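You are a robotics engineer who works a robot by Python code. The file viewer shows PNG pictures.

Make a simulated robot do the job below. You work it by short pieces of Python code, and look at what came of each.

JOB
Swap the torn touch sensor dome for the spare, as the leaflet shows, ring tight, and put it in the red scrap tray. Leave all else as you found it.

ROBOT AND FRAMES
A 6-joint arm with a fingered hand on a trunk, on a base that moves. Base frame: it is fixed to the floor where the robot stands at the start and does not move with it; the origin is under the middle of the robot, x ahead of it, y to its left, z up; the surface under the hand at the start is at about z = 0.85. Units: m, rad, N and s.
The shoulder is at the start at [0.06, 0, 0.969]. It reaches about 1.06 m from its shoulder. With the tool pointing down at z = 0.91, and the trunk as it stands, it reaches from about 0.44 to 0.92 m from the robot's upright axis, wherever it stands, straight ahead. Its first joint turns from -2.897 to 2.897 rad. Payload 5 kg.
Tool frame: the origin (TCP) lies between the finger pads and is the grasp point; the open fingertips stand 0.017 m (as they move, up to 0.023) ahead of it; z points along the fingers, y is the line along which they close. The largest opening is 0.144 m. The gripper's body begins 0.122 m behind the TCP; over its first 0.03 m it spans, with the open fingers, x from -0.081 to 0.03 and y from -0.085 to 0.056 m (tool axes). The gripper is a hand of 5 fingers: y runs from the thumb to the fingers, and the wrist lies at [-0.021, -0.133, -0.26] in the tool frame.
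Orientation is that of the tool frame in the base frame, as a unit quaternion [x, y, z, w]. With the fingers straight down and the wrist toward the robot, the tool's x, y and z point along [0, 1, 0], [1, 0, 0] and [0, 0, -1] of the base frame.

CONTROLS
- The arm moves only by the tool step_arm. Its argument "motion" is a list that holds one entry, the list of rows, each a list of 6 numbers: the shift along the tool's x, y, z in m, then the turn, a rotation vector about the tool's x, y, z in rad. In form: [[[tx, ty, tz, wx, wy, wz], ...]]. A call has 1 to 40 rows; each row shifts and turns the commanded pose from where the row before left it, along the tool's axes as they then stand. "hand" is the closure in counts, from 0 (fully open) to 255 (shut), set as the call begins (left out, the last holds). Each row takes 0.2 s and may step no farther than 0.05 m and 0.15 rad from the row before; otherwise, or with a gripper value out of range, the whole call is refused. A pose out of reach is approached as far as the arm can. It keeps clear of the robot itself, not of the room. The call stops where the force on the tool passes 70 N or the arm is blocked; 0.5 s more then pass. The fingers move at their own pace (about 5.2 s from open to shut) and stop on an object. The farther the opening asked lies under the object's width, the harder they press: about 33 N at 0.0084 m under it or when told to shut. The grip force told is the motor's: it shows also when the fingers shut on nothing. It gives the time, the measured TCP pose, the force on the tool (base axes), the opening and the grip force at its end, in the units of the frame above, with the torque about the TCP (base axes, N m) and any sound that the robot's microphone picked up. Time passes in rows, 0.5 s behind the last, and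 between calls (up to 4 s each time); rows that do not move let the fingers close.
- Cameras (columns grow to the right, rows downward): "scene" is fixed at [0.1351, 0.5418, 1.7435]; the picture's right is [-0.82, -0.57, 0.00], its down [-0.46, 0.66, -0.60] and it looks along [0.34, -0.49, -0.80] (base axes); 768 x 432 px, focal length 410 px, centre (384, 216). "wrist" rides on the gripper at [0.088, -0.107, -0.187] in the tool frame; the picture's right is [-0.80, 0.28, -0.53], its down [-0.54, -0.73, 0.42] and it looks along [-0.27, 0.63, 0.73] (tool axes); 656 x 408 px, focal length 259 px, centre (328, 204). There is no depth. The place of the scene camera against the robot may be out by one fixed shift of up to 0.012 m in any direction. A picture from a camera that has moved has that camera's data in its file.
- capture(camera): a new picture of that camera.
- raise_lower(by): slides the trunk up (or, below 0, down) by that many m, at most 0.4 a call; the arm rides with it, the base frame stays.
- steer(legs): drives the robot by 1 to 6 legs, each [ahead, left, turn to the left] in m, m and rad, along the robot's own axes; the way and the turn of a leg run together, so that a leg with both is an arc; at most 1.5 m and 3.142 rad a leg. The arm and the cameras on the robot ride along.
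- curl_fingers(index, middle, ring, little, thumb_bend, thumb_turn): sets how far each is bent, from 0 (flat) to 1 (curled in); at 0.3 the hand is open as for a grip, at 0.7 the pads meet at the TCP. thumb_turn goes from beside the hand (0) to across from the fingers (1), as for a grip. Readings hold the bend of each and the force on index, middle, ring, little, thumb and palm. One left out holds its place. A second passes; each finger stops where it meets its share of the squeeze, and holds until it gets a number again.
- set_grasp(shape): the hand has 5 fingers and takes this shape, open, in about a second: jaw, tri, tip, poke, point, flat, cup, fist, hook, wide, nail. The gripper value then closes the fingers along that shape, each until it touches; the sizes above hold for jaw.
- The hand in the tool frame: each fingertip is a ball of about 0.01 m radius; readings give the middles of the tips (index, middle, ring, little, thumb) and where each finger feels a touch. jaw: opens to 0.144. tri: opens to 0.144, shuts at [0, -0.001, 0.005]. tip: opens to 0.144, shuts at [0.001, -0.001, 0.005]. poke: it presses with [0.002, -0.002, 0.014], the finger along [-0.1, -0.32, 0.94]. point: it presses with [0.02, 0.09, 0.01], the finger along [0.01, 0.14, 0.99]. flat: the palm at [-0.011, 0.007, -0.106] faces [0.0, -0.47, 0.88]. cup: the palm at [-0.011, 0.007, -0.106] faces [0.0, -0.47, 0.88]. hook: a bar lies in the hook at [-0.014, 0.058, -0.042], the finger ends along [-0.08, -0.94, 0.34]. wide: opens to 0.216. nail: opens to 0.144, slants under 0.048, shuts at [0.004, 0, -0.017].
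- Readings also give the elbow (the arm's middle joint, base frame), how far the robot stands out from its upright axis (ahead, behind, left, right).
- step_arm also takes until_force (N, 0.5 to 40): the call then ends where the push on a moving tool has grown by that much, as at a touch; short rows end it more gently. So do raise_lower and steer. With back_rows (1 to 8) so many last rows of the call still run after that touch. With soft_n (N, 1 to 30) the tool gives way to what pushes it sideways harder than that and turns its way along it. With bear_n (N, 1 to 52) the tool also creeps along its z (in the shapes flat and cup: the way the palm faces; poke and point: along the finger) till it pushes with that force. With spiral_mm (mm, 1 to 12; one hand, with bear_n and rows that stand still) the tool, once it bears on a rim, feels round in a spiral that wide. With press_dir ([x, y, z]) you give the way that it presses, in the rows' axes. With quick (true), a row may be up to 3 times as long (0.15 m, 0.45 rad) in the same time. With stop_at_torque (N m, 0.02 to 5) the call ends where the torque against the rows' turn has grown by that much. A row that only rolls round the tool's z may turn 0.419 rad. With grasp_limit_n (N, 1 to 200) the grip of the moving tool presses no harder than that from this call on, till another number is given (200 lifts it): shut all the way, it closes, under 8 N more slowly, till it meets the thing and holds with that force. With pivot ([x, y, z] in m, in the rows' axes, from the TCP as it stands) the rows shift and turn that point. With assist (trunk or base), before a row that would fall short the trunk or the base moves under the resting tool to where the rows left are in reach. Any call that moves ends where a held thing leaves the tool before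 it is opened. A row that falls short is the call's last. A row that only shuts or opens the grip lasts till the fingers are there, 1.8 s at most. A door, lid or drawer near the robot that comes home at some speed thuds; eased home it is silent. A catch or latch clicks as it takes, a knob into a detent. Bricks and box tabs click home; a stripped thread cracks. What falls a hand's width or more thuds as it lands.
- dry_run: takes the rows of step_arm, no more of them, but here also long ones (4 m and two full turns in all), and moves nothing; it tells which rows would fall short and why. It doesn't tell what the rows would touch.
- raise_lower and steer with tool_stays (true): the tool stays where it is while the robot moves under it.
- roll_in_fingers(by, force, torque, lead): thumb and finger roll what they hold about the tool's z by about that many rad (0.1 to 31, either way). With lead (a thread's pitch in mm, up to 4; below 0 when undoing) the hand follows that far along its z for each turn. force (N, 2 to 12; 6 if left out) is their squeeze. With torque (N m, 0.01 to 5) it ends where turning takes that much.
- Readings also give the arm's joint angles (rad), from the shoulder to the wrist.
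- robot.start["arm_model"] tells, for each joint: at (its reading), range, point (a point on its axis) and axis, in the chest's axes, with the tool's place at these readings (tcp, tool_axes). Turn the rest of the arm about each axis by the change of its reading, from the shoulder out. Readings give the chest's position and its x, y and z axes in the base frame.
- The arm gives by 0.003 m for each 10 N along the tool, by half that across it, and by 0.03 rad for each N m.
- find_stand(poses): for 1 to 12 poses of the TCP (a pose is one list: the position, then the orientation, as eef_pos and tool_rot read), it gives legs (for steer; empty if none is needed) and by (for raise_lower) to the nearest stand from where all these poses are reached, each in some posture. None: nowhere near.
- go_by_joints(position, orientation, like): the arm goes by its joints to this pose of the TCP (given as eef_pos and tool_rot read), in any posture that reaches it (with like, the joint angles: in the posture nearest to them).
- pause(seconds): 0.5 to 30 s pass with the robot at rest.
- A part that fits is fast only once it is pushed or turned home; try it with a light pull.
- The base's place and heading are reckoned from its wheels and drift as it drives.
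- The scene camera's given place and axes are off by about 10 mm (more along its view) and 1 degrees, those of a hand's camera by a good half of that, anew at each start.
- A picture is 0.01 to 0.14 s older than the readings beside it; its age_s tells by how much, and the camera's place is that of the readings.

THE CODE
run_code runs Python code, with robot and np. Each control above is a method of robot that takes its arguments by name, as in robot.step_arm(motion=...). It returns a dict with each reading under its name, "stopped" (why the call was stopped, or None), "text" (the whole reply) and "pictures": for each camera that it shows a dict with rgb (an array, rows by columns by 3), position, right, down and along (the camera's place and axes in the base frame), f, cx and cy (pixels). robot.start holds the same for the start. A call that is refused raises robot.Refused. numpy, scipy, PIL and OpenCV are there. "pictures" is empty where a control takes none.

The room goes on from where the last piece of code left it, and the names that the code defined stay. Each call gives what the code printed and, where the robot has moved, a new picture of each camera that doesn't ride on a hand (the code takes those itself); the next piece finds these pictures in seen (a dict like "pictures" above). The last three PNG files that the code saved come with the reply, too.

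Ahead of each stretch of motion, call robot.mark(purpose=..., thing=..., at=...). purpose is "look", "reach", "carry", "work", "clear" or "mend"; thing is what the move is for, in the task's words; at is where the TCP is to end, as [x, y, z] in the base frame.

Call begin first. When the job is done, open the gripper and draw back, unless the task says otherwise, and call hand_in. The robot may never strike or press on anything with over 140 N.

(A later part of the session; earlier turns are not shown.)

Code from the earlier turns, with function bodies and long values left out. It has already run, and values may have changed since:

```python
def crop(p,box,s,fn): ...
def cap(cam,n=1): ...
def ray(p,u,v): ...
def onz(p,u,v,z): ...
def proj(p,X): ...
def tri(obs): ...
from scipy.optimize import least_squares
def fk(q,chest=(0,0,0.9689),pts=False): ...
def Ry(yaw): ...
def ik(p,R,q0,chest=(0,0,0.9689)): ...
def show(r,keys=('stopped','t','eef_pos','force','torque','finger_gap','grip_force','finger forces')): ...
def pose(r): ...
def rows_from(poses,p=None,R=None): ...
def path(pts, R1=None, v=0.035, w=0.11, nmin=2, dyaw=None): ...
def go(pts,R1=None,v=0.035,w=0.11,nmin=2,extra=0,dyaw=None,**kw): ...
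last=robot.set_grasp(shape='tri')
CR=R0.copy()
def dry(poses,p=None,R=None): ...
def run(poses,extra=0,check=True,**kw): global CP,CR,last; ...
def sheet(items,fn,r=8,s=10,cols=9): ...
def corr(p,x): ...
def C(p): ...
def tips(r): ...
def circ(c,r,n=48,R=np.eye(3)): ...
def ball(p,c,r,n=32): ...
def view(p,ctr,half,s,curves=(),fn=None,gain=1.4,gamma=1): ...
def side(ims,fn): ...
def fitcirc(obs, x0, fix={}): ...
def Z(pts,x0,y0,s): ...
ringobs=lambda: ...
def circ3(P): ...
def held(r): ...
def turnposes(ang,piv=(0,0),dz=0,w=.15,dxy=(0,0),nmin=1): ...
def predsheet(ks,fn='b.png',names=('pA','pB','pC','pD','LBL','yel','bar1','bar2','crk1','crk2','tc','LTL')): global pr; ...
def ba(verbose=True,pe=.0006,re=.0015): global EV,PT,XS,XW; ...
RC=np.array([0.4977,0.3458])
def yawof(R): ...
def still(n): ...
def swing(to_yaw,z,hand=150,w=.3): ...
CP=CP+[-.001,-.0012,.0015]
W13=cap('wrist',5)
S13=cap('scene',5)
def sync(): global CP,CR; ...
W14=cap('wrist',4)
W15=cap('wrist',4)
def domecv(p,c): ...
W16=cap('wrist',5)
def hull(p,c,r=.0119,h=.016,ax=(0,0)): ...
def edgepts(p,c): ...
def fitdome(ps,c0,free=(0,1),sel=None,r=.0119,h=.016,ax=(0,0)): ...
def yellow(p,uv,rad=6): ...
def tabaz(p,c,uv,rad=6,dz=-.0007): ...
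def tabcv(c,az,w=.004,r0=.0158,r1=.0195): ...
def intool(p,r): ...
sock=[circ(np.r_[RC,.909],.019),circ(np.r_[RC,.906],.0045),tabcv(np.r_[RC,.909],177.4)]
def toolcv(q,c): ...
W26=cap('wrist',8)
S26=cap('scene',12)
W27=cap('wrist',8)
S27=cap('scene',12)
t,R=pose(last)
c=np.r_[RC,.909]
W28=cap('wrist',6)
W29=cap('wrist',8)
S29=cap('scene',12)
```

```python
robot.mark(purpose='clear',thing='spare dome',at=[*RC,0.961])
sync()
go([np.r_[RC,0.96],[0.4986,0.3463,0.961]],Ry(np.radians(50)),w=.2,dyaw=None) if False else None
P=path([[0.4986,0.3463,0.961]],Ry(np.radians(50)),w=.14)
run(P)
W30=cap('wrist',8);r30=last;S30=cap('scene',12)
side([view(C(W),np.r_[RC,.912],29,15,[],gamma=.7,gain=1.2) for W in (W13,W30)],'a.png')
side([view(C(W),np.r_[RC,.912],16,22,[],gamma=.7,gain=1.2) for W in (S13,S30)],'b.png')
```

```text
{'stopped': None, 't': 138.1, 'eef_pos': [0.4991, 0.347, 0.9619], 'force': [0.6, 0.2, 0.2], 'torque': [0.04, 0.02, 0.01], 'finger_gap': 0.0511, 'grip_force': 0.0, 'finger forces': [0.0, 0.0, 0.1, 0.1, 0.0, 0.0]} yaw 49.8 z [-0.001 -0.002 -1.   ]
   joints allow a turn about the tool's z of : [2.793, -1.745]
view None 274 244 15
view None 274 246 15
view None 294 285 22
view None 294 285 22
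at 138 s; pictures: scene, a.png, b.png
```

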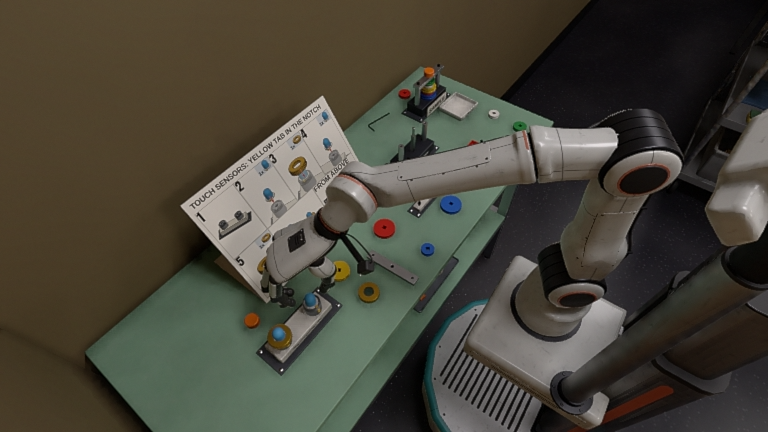

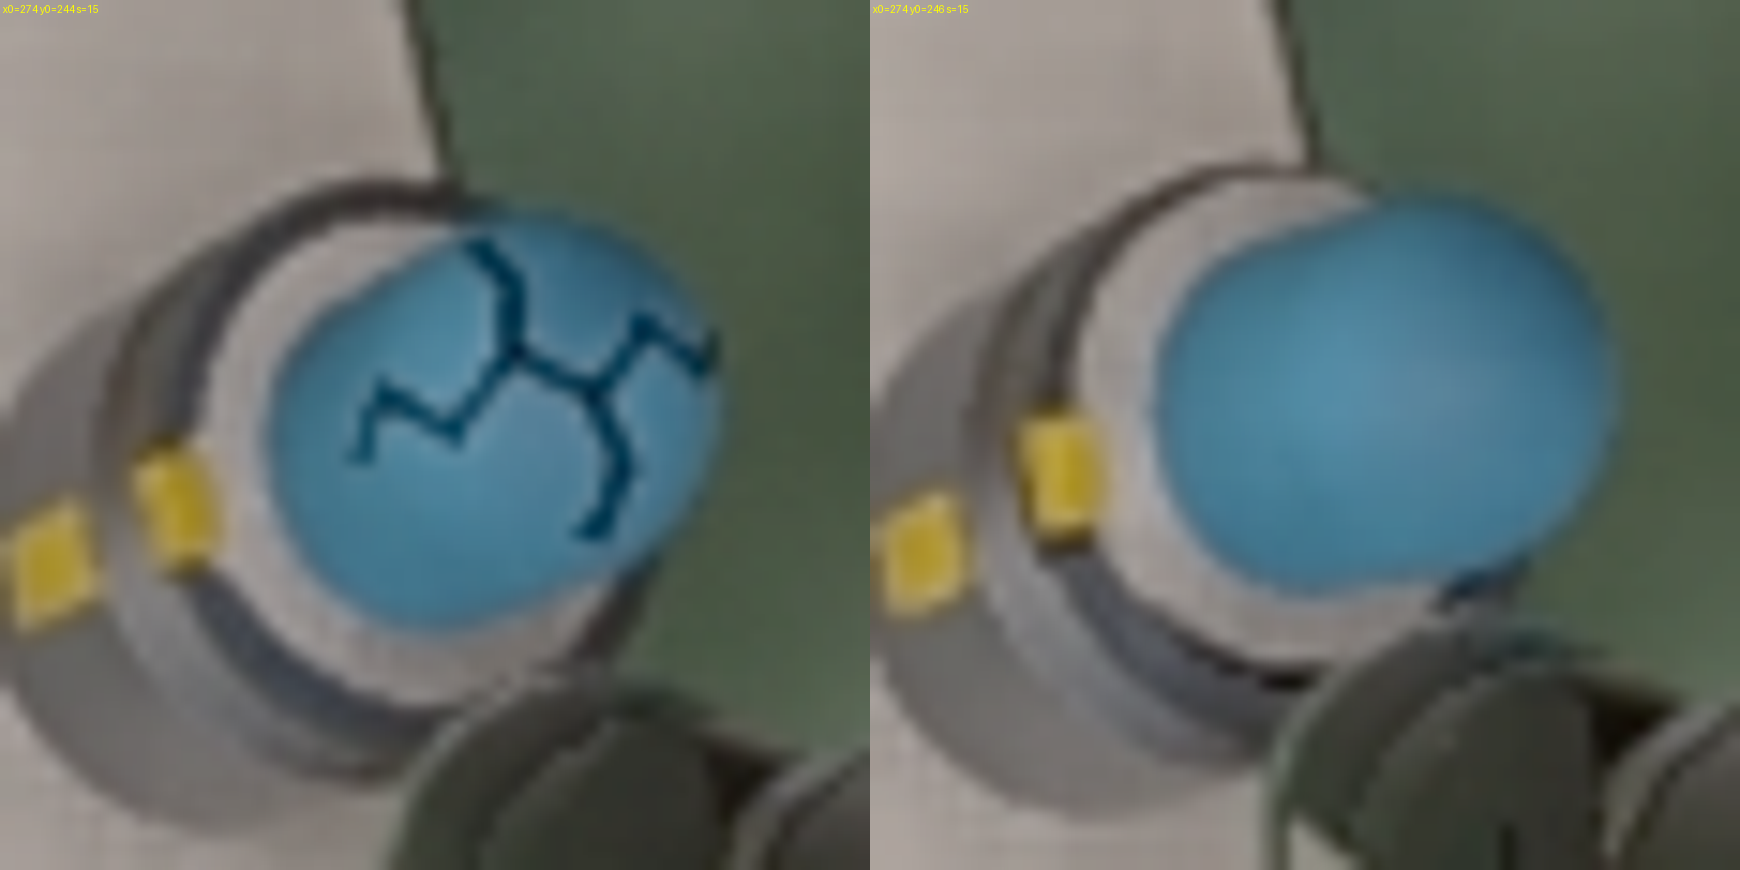

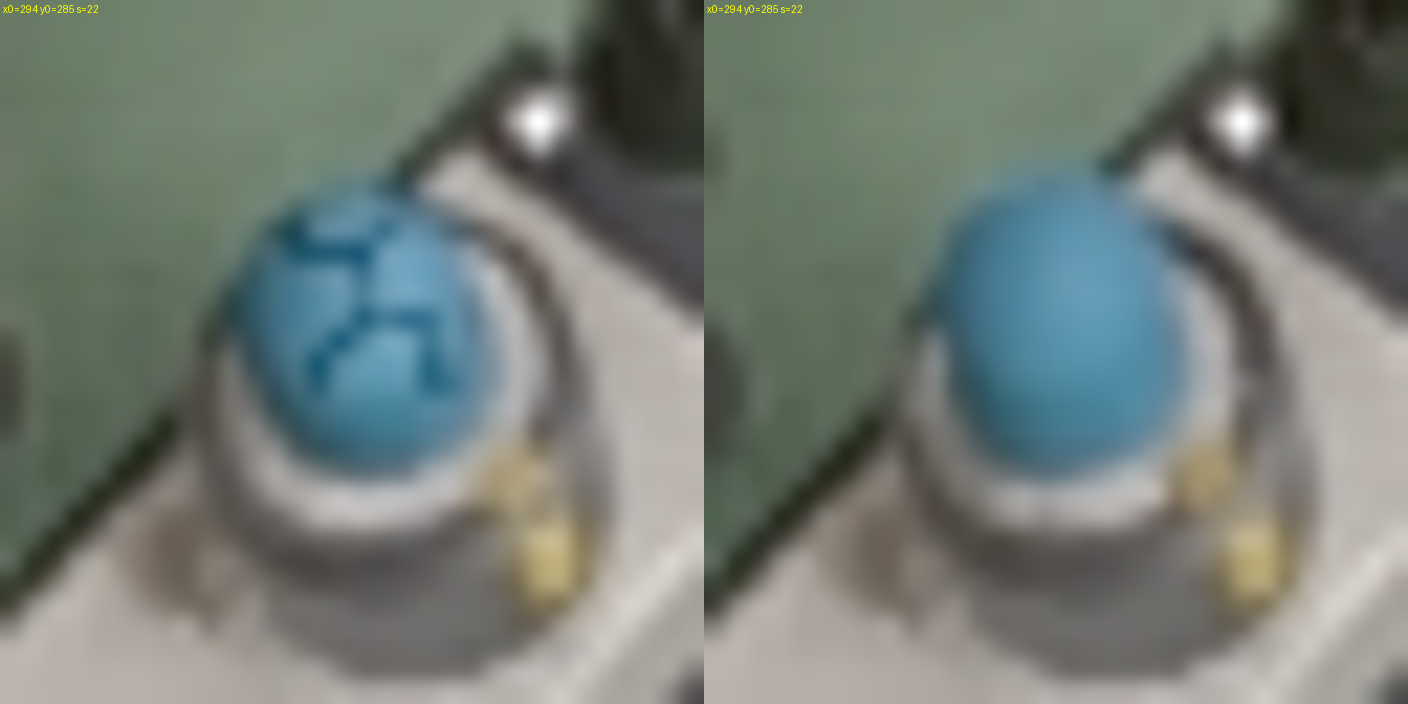

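```python
robot.mark(purpose='mend',thing='spare dome',at=[*RC,0.927])
sync();R5=Ry(np.radians(50))
go(np.r_[RC+[.0005,0.0002],0.928]-R5@[.0004,-.0011,0],R5,v=.008,hand=180)
W31=cap('wrist',6);r31=last
side([view(C(W),np.r_[RC,.912],33,13,domecv(C(W),c)+sock[:1],gamma=.7,gain=1.2) for W in (W15,W31)],'a.png')
```

```text
{'stopped': None, 't': 139.8, 'eef_pos': [0.4976, 0.3467, 0.9274], 'force': [0.0, 0.1, 0.0], 'torque': [-0.02, -0.01, 0.02], 'finger_gap': 0.0431, 'grip_force': 0.2, 'finger forces': [0.0, 0.1, 0.1, 0.1, 0.1, 0.1]} yaw 50.1 z [-0.004 -0.001 -1.   ]
   joints allow a turn about the tool's z of : [0.0, -1.745]
view None 288 231 13
view None 289 233 13
at 140 s; pictures: scene, a.png
```

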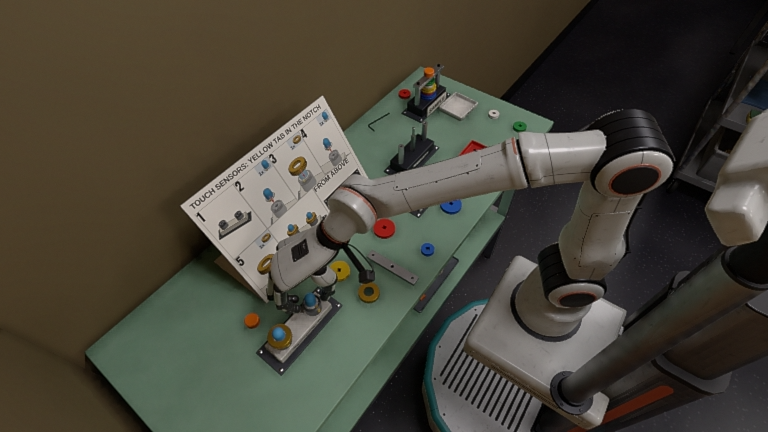

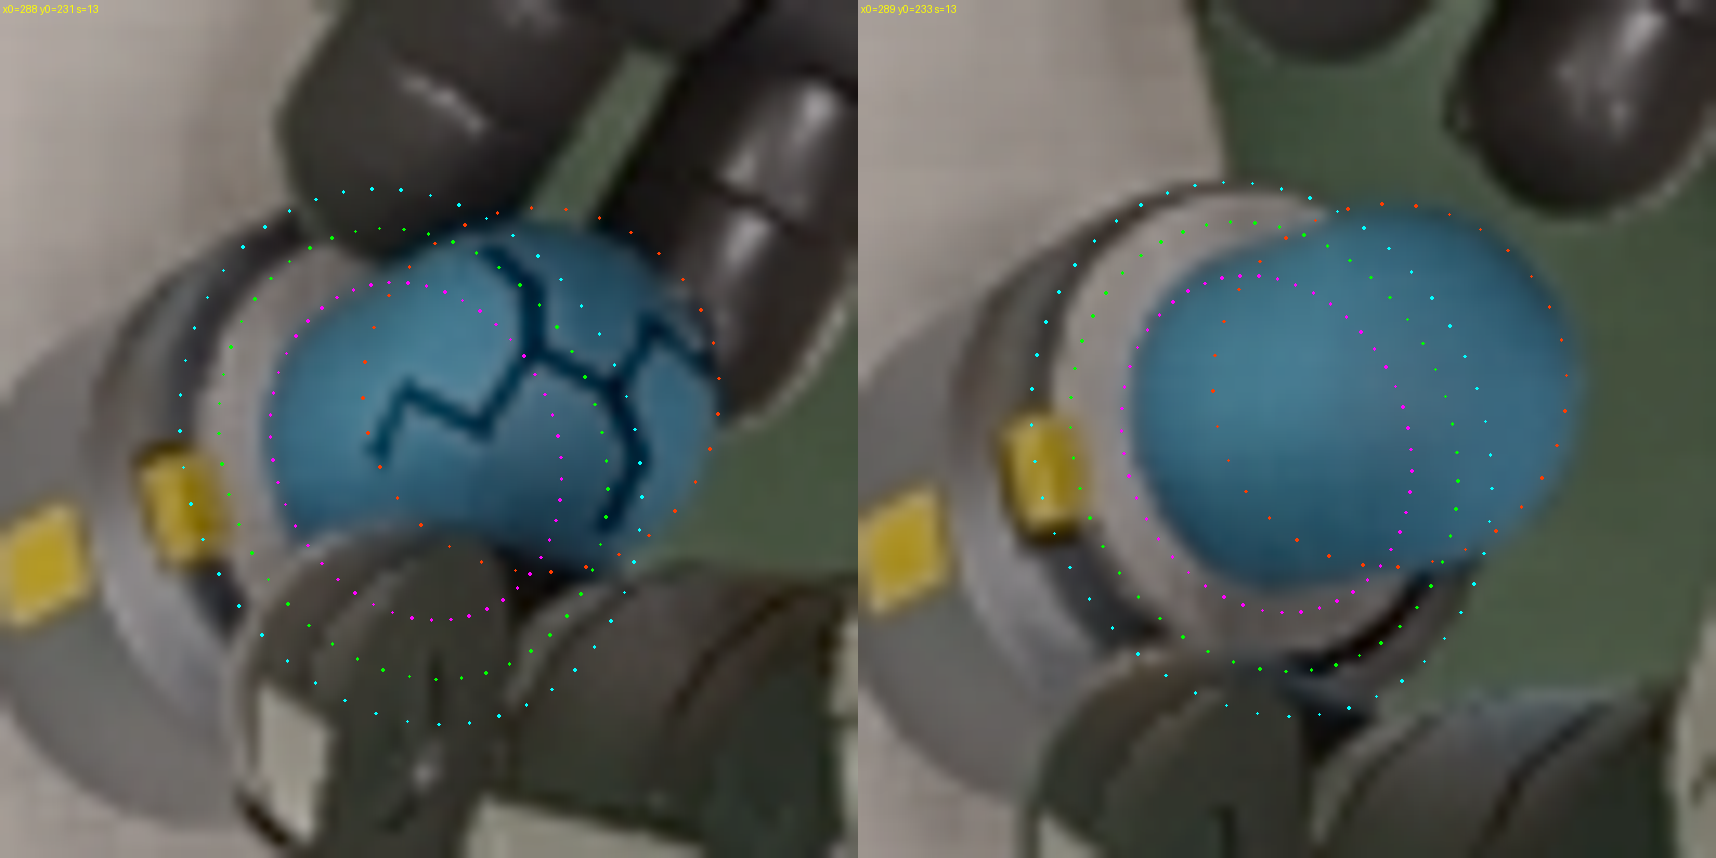

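```python
sync()
run([(CP+[.0003,-.001,0],CR),(CP+[.0005,-.002,0],CR)],extra=8,hand=255,grasp_limit_n=5);held(last)
W32=cap('wrist',6);r32=last;S32=cap('scene',8)
side([view(C(W),np.r_[RC,.912],33,13,domecv(C(W),c)+sock[:1],gamma=.7,gain=1.2) for W in (W15,W32)],'a.png')
```

```text
{'stopped': None, 't': 142.3, 'eef_pos': [0.4994, 0.3445, 0.9281], 'force': [-0.9, 0.1, -0.2], 'torque': [-0.01, 0.03, 0.0], 'finger_gap': 0.0158, 'grip_force': 3.8, 'finger forces': [1.7, 2.1, 0.0, 0.0, 3.8, 0.0]} yaw 50.1 z [-0.004 -0.001 -1.   ]
   mean force : [0.13, -0.03, 0.31]
   touch : [[0.0093, 0.0089, 0.0064], [-0.0075, 0.0105, 0.0068], None, None, [-0.0011, -0.0114, 0.0032]]
   joints allow a turn about the tool's z of : [0.0, -1.745]
   tips circle [ 0.0013 -0.0005] 0.0207 base [0.498  0.3449 0.9231] touch circle (array([0.0001, 0.0008]), np.float64(0.012276963160010104))
view None 288 231 13
view None 287 230 13
at 142 s; pictures: scene, a.png
```

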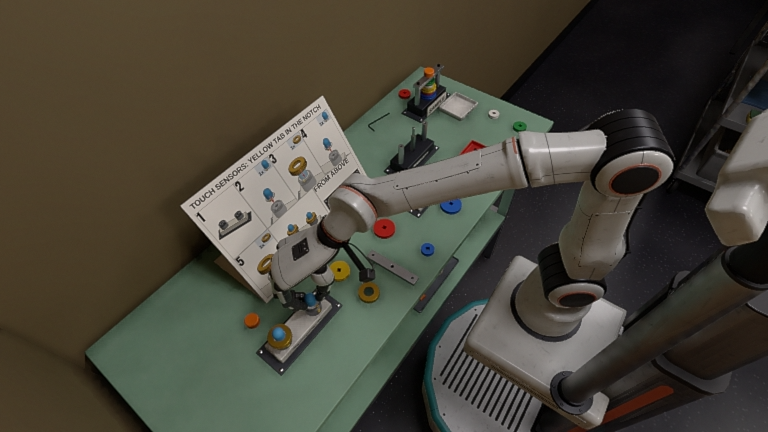

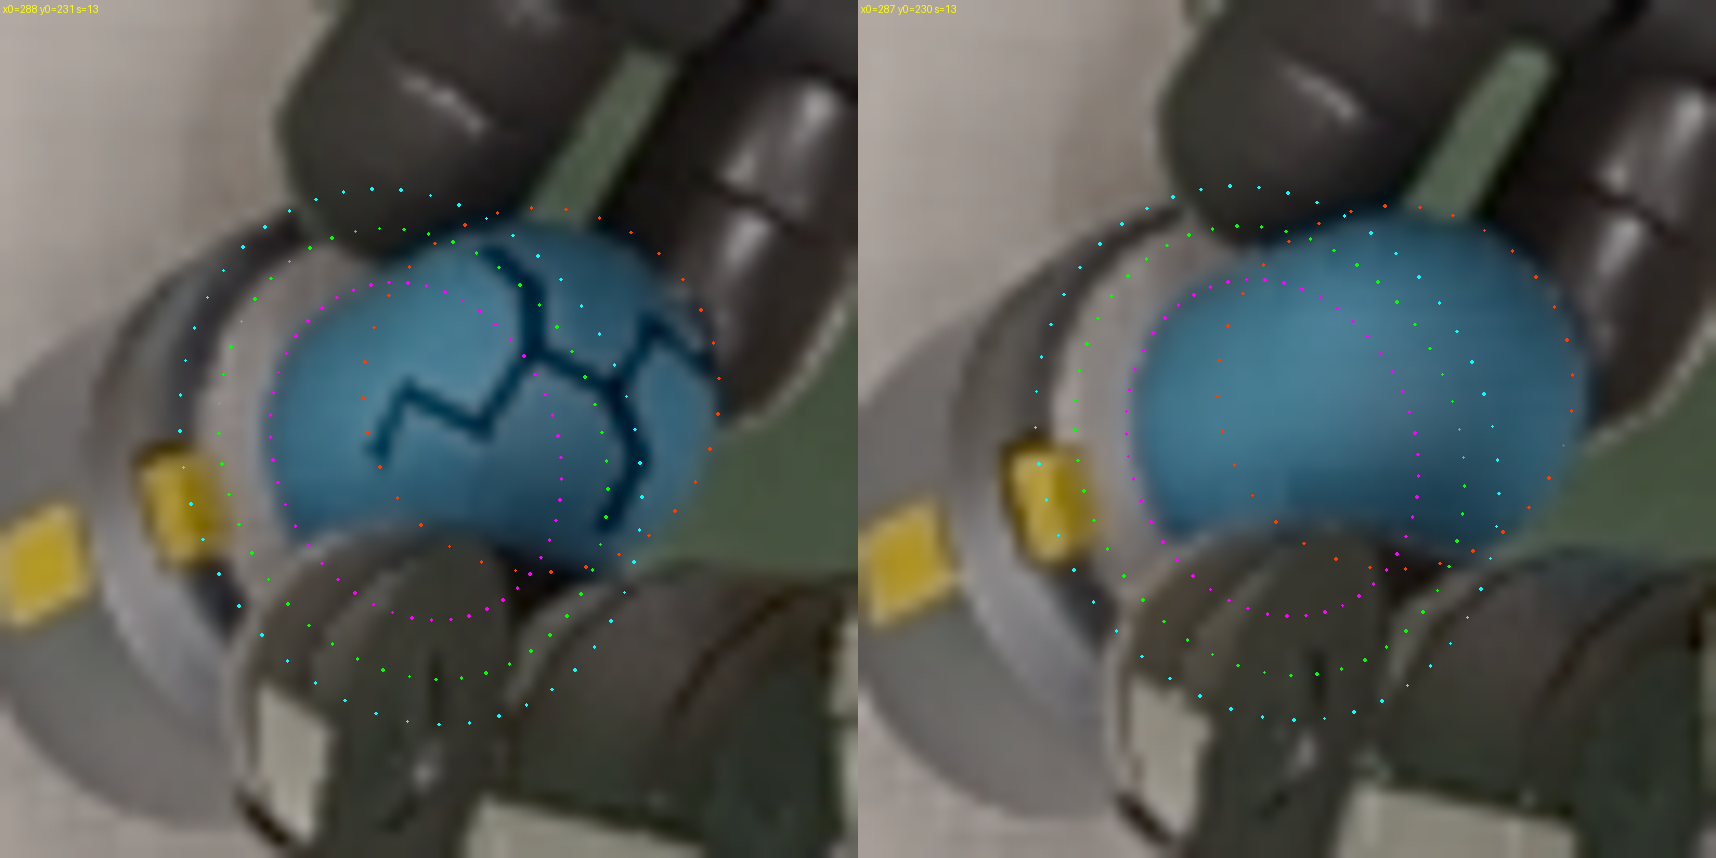

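```python
run([(CP+[0,-.0007,-.0002],CR),(CP+[0,-.0014,-.0006],CR),(CP+[0,-.0016,-.0014],CR),(CP+[0,-.0012,-.0022],CR)],extra=2);held(last)
W33=cap('wrist',6);r33=last;S33=cap('scene',8)
side([view(C(W),np.r_[RC,.912],33,13,domecv(C(W),c)+sock[:1],gamma=.7,gain=1.2) for W in (W15,W33)],'a.png')
```

```text
{'stopped': None, 't': 143.6, 'eef_pos': [0.498, 0.3448, 0.9261], 'force': [-0.4, 0.8, 3.4], 'torque': [0.02, -0.05, 0.04], 'finger_gap': 0.0172, 'grip_force': 4.4, 'finger forces': [3.9, 4.3, 0.1, 0.0, 4.5, 0.1]} yaw 50.2 z [-0.003 -0.001 -1.   ]
   mean force : [-0.61, 0.35, 3.04]
   touch : [[0.0079, 0.0129, 0.0089], [-0.0072, 0.0104, 0.0087], None, None, [0.0003, -0.0115, 0.0039]]
   joints allow a turn about the tool's z of : [0.0, -1.745]
   tips circle [0.0018 0.001 ] 0.0199 base [0.4973 0.3467 0.9211] touch circle (array([0.0021, 0.0013]), np.float64(0.012955930764720444))
view None 288 231 13
view None 287 230 13
at 144 s; pictures: scene, a.png
```

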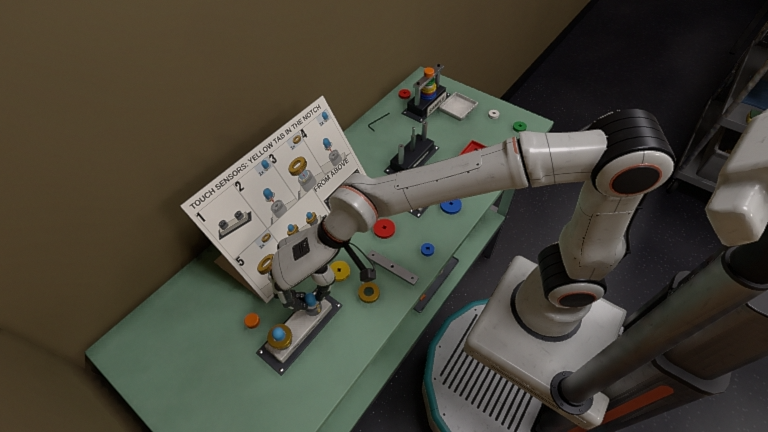

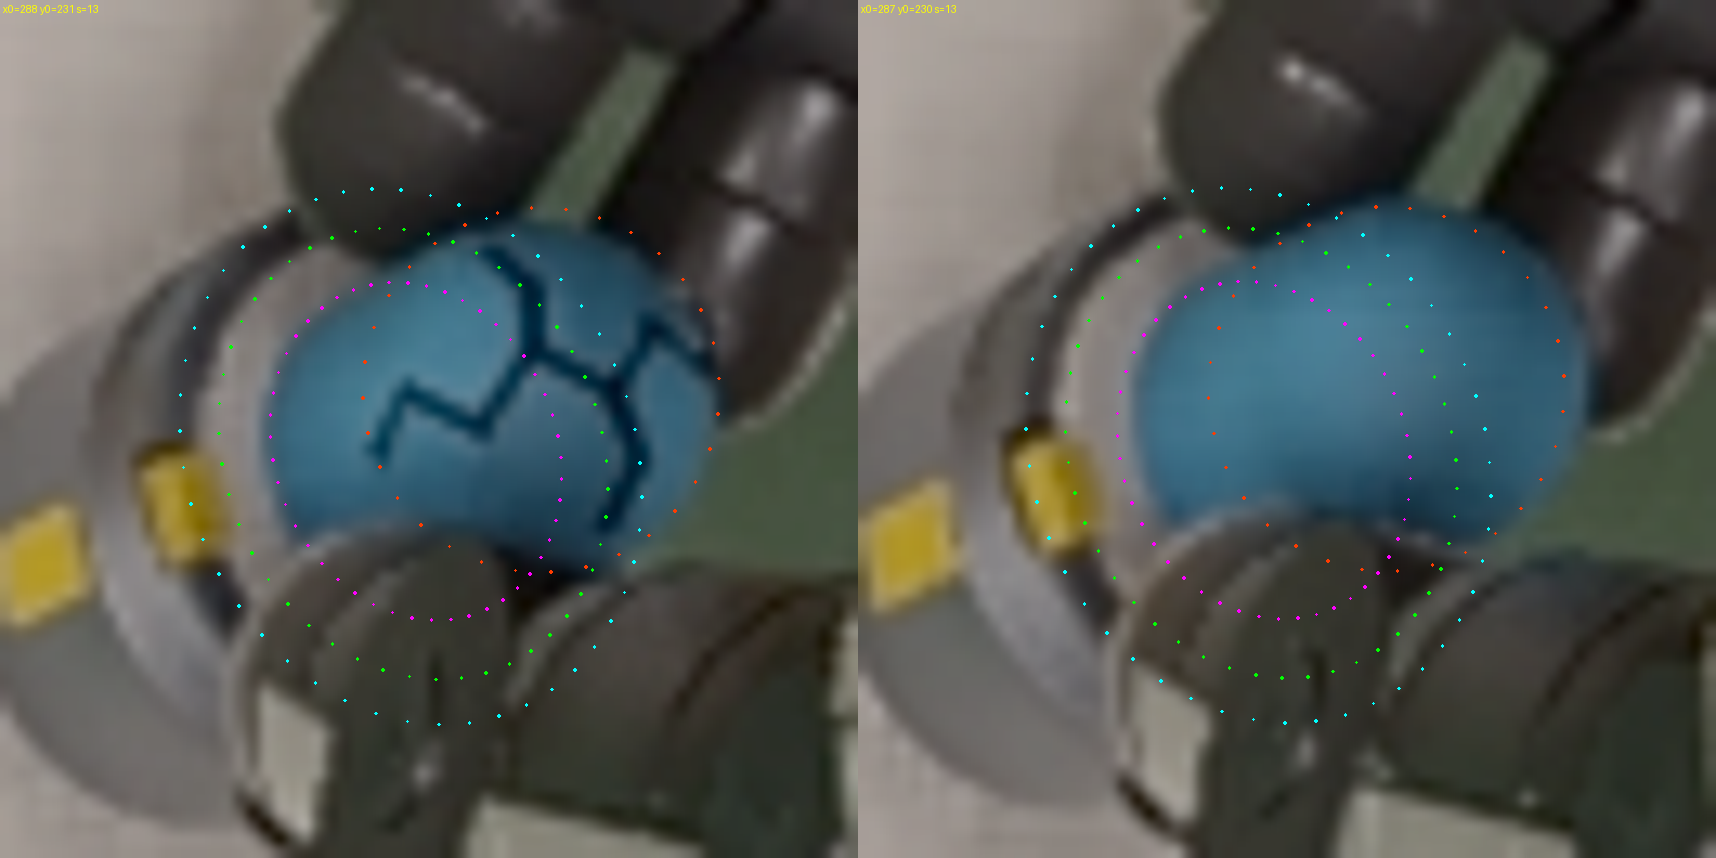

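```python
robot.mark(purpose='clear',thing='spare dome',at=[*RC,0.961])
run([(CP+[0,.0006,0],CR),(CP+[0,.0012,.001],CR),(CP+[0,.0012,.002],CR)],hand=160)
W34=cap('wrist',8);r34=last
sync();go([0.4986,0.3463,0.9606],R5,v=.015)
W35=cap('wrist',8);r35=last;S35=cap('scene',12)
side([view(C(W),np.r_[RC,.912],29,15,[],gamma=.7,gain=1.2) for W in (W13,W35)],'a.png')
side([view(C(W),np.r_[RC,.912],16,18,[],gamma=.7,gain=1.2) for W in (S13,S35)]+[view(C(W34),np.r_[RC,.912],33,9,[],gamma=.7,gain=1.2)],'b.png')
```

```text
{'stopped': None, 't': 145.7, 'eef_pos': [0.4979, 0.3451, 0.9258], 'force': [0.3, -0.6, 0.1], 'torque': [0.02, 0.0, 0.0], 'finger_gap': 0.0542, 'grip_force': 0.1, 'finger forces': [0.0, 0.0, 0.0, 0.0, 0.1, 0.0]} yaw 50.0 z [-0.005 -0.002 -1.   ]
   joints allow a turn about the tool's z of : [0.0, -1.745]
{'stopped': None, 't': 147.0, 'eef_pos': [0.4986, 0.3454, 0.961], 'force': [-0.5, 0.2, 0.8], 'torque': [0.02, 0.0, -0.06], 'finger_gap': 0.0542, 'grip_force': 0.1, 'finger forces': [0.0, 0.0, 0.0, 0.1, 0.0, 0.1]} yaw 50.1 z [ 0.003  0.003 -1.   ]
   joints allow a turn about the tool's z of : [2.793, -1.745]
view None 274 244 15
view None 274 244 15
view None 294 285 18
view None 294 285 18
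view None 287 229 9
at 147 s; pictures: scene, a.png, b.png
```

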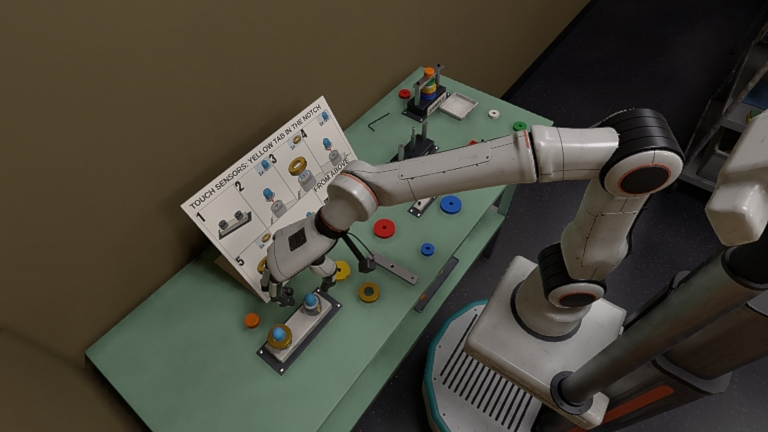

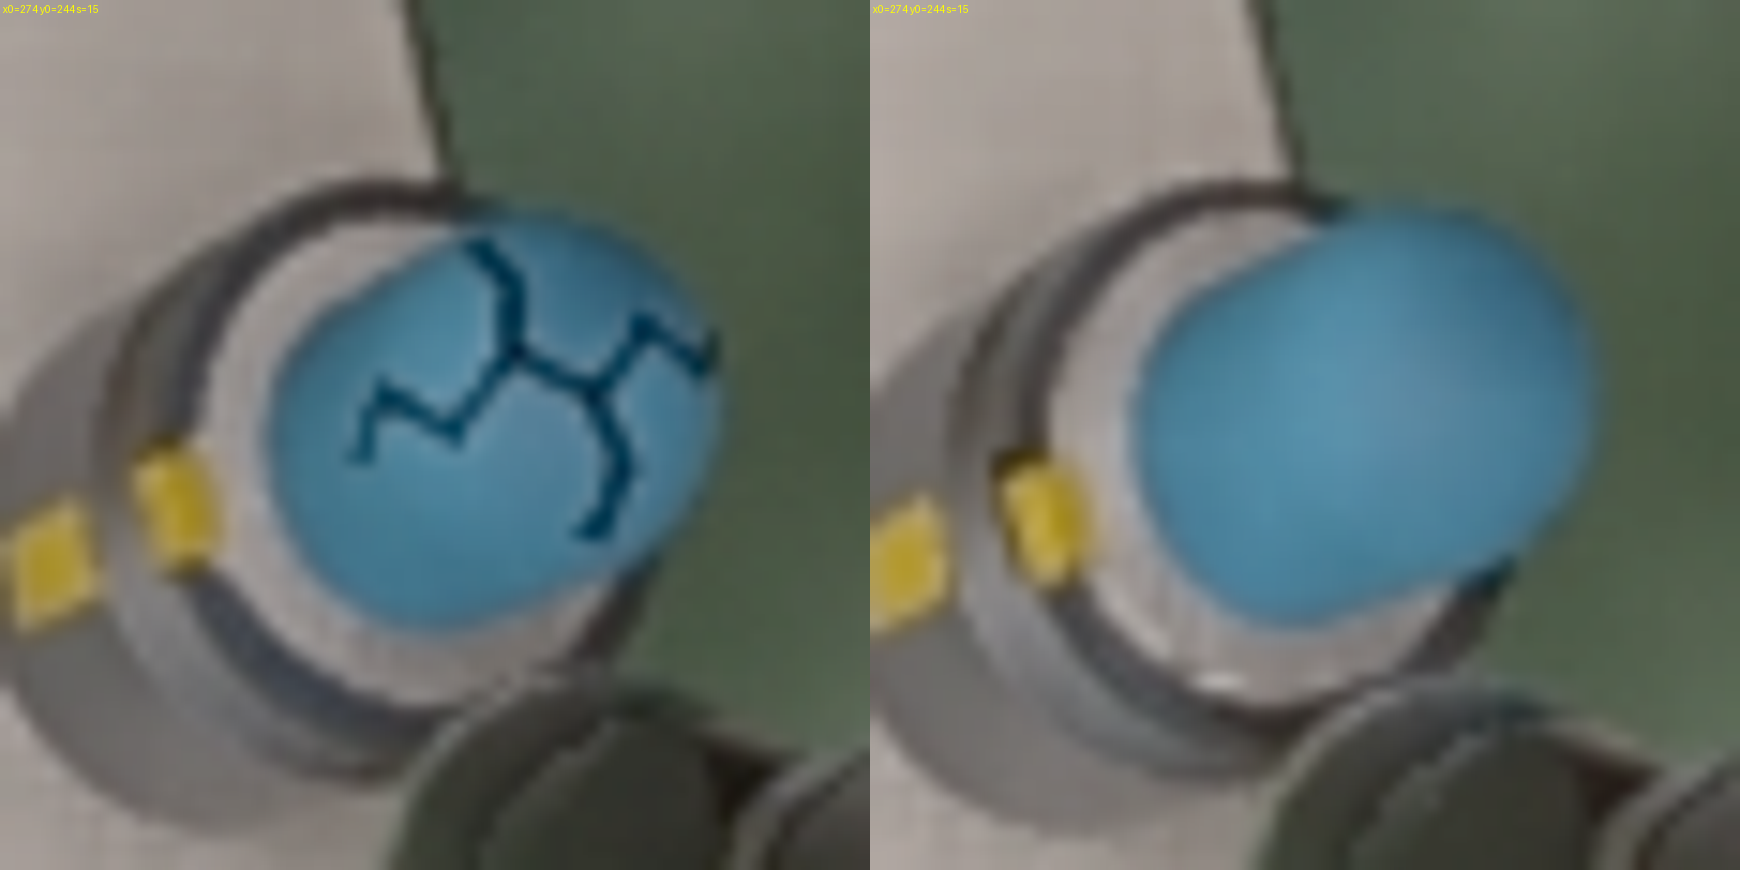

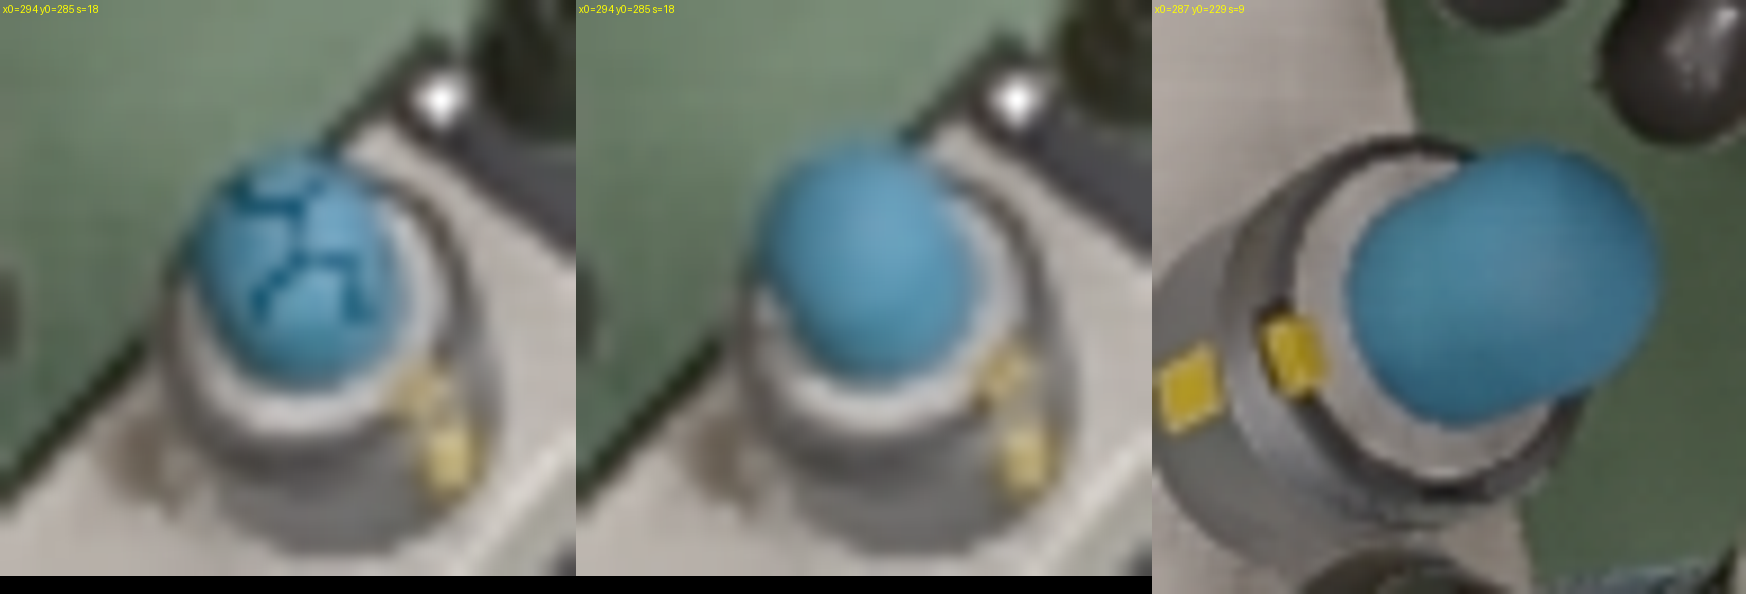

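```python
def cyl(az,r,z): return np.r_[RC+r*np.array([np.cos(np.radians(az)),np.sin(np.radians(az))]),z]
p=C(W13);m13=yellow(p,(277.5,281.7),5);t13=yellow(p,(286,277.8),5)
sm=least_squares(lambda x:proj(p,cyl(x[0],.0205,x[1]/1000))-m13,[177,893]).x;print(sm)
MK=cyl(sm[0],.0205,sm[1]/1000)
def tabstate(W):
    p=C(W);m=proj(p,MK)
    for i in range(3): m=yellow(p,m,5.3)
    off=m-proj(p,MK);t=proj(p,cyl(177.4,.0182,.909))+off
    for i in range(3): t=yellow(p,t,5.6)
    s=least_squares(lambda x:proj(p,cyl(x[0],.018,x[1]/1000))+off-t,[177,909]).x
    q=dict(p);q['cx']=p['cx']+off[0];q['cy']=p['cy']+off[1]
    print('tab az, z',s.round(1),'off',off.round(1));return q
for W in (W13,W14,W15,W30,W31,W32,W33,W34,W35): tabstate(W)
q=tabstate(W16);view(q,cyl(177.4,.015,.907),18,22,[tabcv(np.r_[RC,.909],177.4)],'a.png',gamma=.8,gain=1.8)
```

```text
[177.4979 892.4532]
tab az, z [177.  908.4] off [-0.  0.]
tab az, z [178.5 912.6] off [0.1 0.6]
tab az, z [178.3 909.5] off [-1.6  1.1]
tab az, z [173.8 910.7] off [ 0.3 -0.5]
tab az, z [174.3 910.6] off [-1.   0.5]
tab az, z [178.5 910.5] off [-1.1  1.2]
tab az, z [180.2 910. ] off [-0.1 -0.2]
tab az, z [181.4 910.8] off [-0.7  0.8]
tab az, z [181.2 910.3] off [-1.2  0.4]
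tab az, z [175.3 886.8] off [-0.9  1.4]
view a.png 267 260 22
at 147 s; pictures: a.png
```

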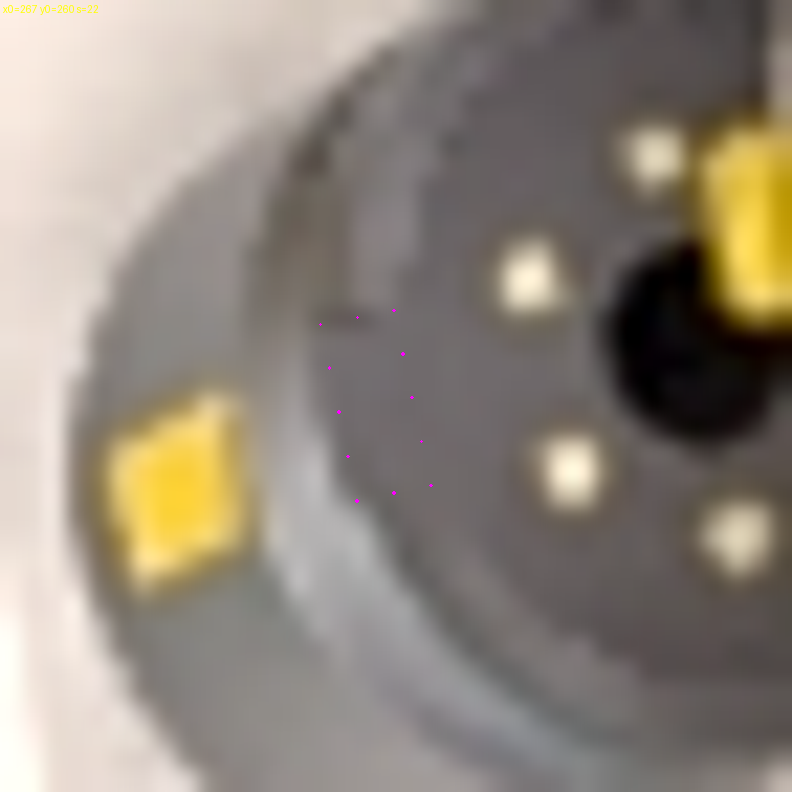

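```python
robot.mark(purpose='mend',thing='spare dome',at=[*RC,0.928])
sync()
go([0.4992,0.3456,0.9283],R5,v=.008,hand=180)
W36=cap('wrist',6);tabstate(W36)
run([],extra=3,hand=255,grasp_limit_n=5);held(last)
W37=cap('wrist',6);q=tabstate(W37)
view(q,np.r_[RC,.912],33,13,domecv(q,c)+sock[:1],'a.png',gamma=.7,gain=1.2)
```

```text
{'stopped': None, 't': 148.7, 'eef_pos': [0.4987, 0.3471, 0.9301], 'force': [-0.2, -0.4, 0.5], 'torque': [0.02, -0.01, 0.0], 'finger_gap': 0.0423, 'grip_force': 0.1, 'finger forces': [0.0, 0.0, 0.1, 0.0, 0.0, 0.0]} yaw 50.3 z [ 0.003  0.003 -1.   ]
   joints allow a turn about the tool's z of : [0.0, -1.745]
tab az, z [181.5 910.4] off [-0.   1.5]
{'stopped': None, 't': 151.1, 'eef_pos': [0.4989, 0.3468, 0.9298], 'force': [-0.7, -0.9, 0.0], 'torque': [0.01, 0.02, 0.0], 'finger_gap': 0.0146, 'grip_force': 3.4, 'finger forces': [1.6, 1.5, 0.1, 0.0, 3.5, 0.0]} yaw 50.3 z [ 0.003  0.003 -1.   ]
   mean force : [0.01, -0.05, -0.03]
   touch : [[0.0081, 0.0076, 0.005], [-0.0079, 0.0081, 0.0043], None, None, [0.0005, -0.0128, 0.0049]]
   joints allow a turn about the tool's z of : [0.0, -1.745]
   tips circle [ 0.0002 -0.0012] 0.0204 base [0.498  0.346  0.9248] touch circle (array([-0.0002, -0.0009]), np.float64(0.011886111039635683))
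tab az, z [180.9 910.2] off [-0.2  1.6]
view a.png 285 233 13
at 151 s; pictures: scene, a.png
```

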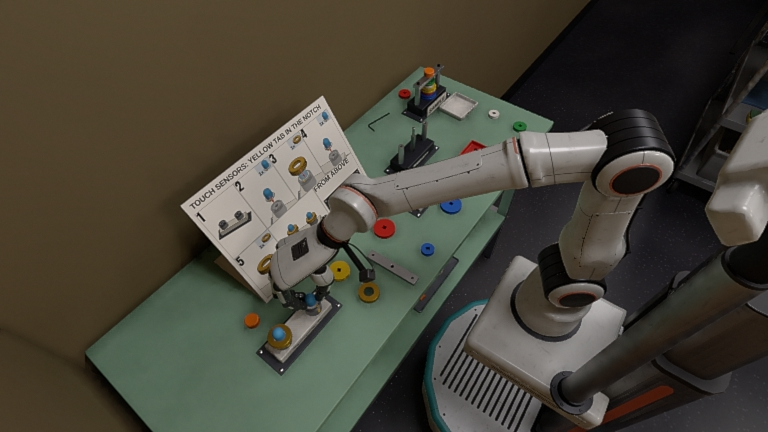

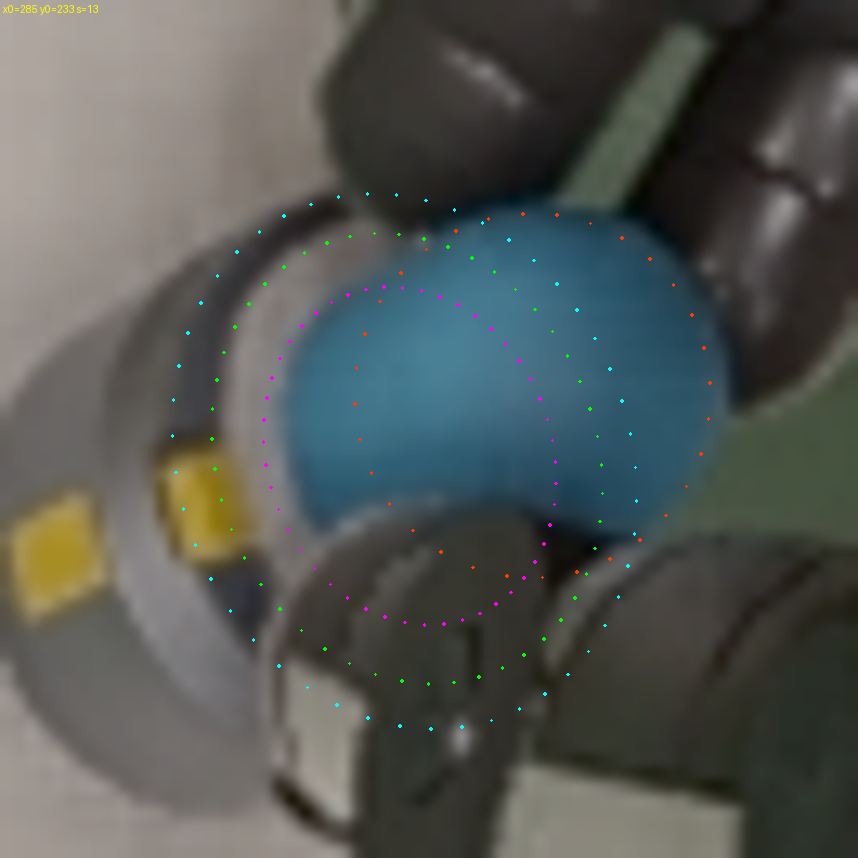

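```python
sync()
run(turnposes(np.radians(-4.0),(0.0002,-0.0012),dz=-.001,w=.03),extra=2);held(last)
W38=cap('wrist',6);q=tabstate(W38)
view(q,np.r_[RC,.912],33,13,domecv(q,c)+sock[:1],'a.png',gamma=.7,gain=1.2)
```

```text
{'stopped': None, 't': 152.4, 'eef_pos': [0.4988, 0.3455, 0.9283], 'force': [0.4, -0.6, 1.0], 'torque': [-0.03, -0.01, 0.02], 'finger_gap': 0.0145, 'grip_force': 4.2, 'finger forces': [1.7, 2.0, 0.1, 0.0, 3.8, 0.0]} yaw 45.8 z [ 0.  0. -1.]
   mean force : [-0.08, 0.55, 1.4]
   touch : [[0.0077, 0.0078, 0.0049], [-0.0071, 0.0081, 0.0057], None, None, [-0.0002, -0.013, 0.0049]]
   joints allow a turn about the tool's z of : [0.0, -1.92]
   tips circle [ 0.0002 -0.0012] 0.0204 base [0.4978 0.3448 0.9233] touch circle (array([ 0.0001, -0.0012]), np.float64(0.011785114995720873))
tab az, z [178.4 909.3] off [0.1 1.3]
view a.png 286 233 13
at 152 s; pictures: scene, a.png
```

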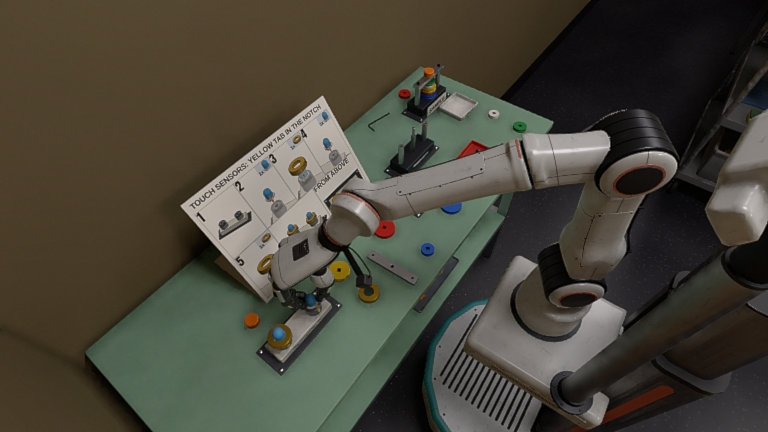

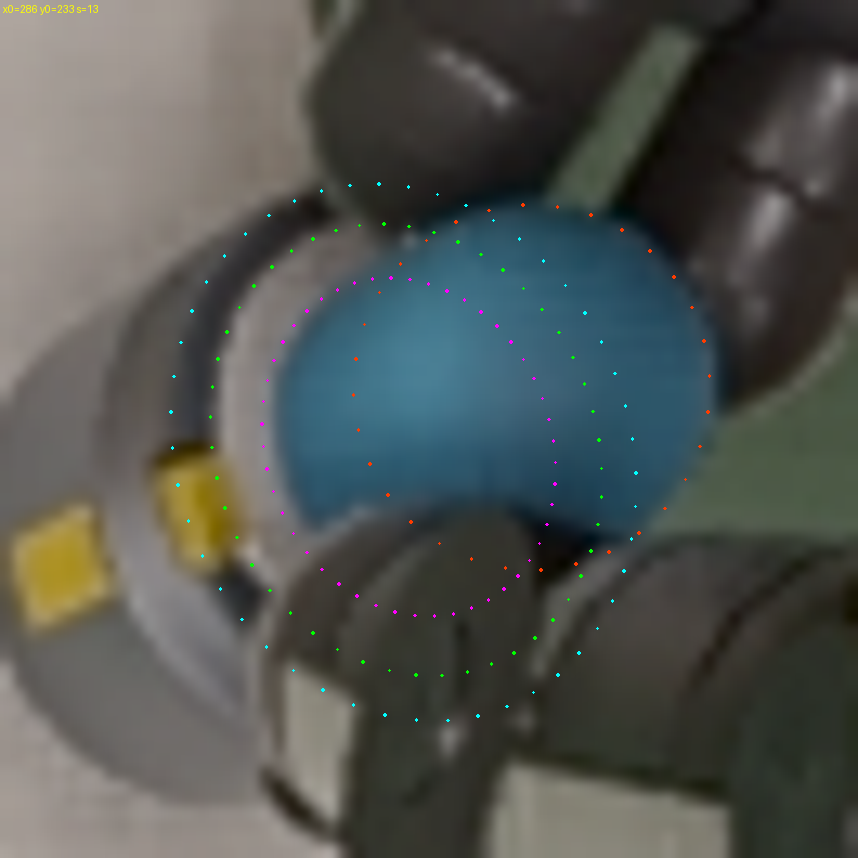

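```python
run(turnposes(np.radians(-1.0),(0.0002,-0.0012),dz=-.0008,w=.01,dxy=(-.0003,.0002)),extra=1);held(last)
W39=cap('wrist',6);q1=tabstate(W39)
robot.mark(purpose='clear',thing='spare dome',at=[*RC,0.961])
run([(CP+[0,0,.0005],CR),(CP+[0,0,.001],CR),(CP+[0,0,.002],CR)],hand=155)
W40=cap('wrist',8);q=tabstate(W40);S40=cap('scene',12)
side([view(qq,np.r_[RC,.912],33,13,[],gamma=.7,gain=1.2) for qq in (tabstate(W34),q)],'a.png')
side([view(C(W),np.r_[RC,.912],16,18,[],gamma=.7,gain=1.2) for W in (S13,S35,S40)],'b.png')
```

```text
{'stopped': None, 't': 153.5, 'eef_pos': [0.4986, 0.3456, 0.9278], 'force': [-0.2, 0.1, 1.6], 'torque': [0.01, 0.0, -0.01], 'finger_gap': 0.0154, 'grip_force': 4.3, 'finger forces': [2.7, 2.3, 0.0, 0.2, 4.4, 0.0]} yaw 45.1 z [-0.001 -0.002 -1.   ]
   touch : [[0.0082, 0.0081, 0.0052], [-0.0082, 0.0083, 0.005], None, None, [-0.0001, -0.013, 0.0045]]
   joints allow a turn about the tool's z of : [0.0, -1.92]
   tips circle [ 0.0002 -0.0013] 0.0203 base [0.4975 0.3449 0.9228] touch circle (array([-0.0001, -0.0008]), np.float64(0.012186371597710612))
tab az, z [175.9 908.9] off [-0.8  1.6]
{'stopped': None, 't': 155.7, 'eef_pos': [0.499, 0.3461, 0.9291], 'force': [-0.4, -0.6, 0.1], 'torque': [0.0, -0.01, 0.02], 'finger_gap': 0.0566, 'grip_force': 0.1, 'finger forces': [0.0, 0.0, 0.1, 0.0, 0.0, 0.0]} yaw 45.1 z [-0.001 -0.002 -1.   ]
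   joints allow a turn about the tool's z of : [0.0, -1.92]
tab az, z [177.5 909. ] off [ 1.1 -0. ]
tab az, z [181.4 910.8] off [-0.7  0.8]
view None 287 230 13
view None 285 233 13
view None 294 285 18
view None 294 285 18
view None 294 285 18
at 156 s; pictures: scene, a.png, b.png
```

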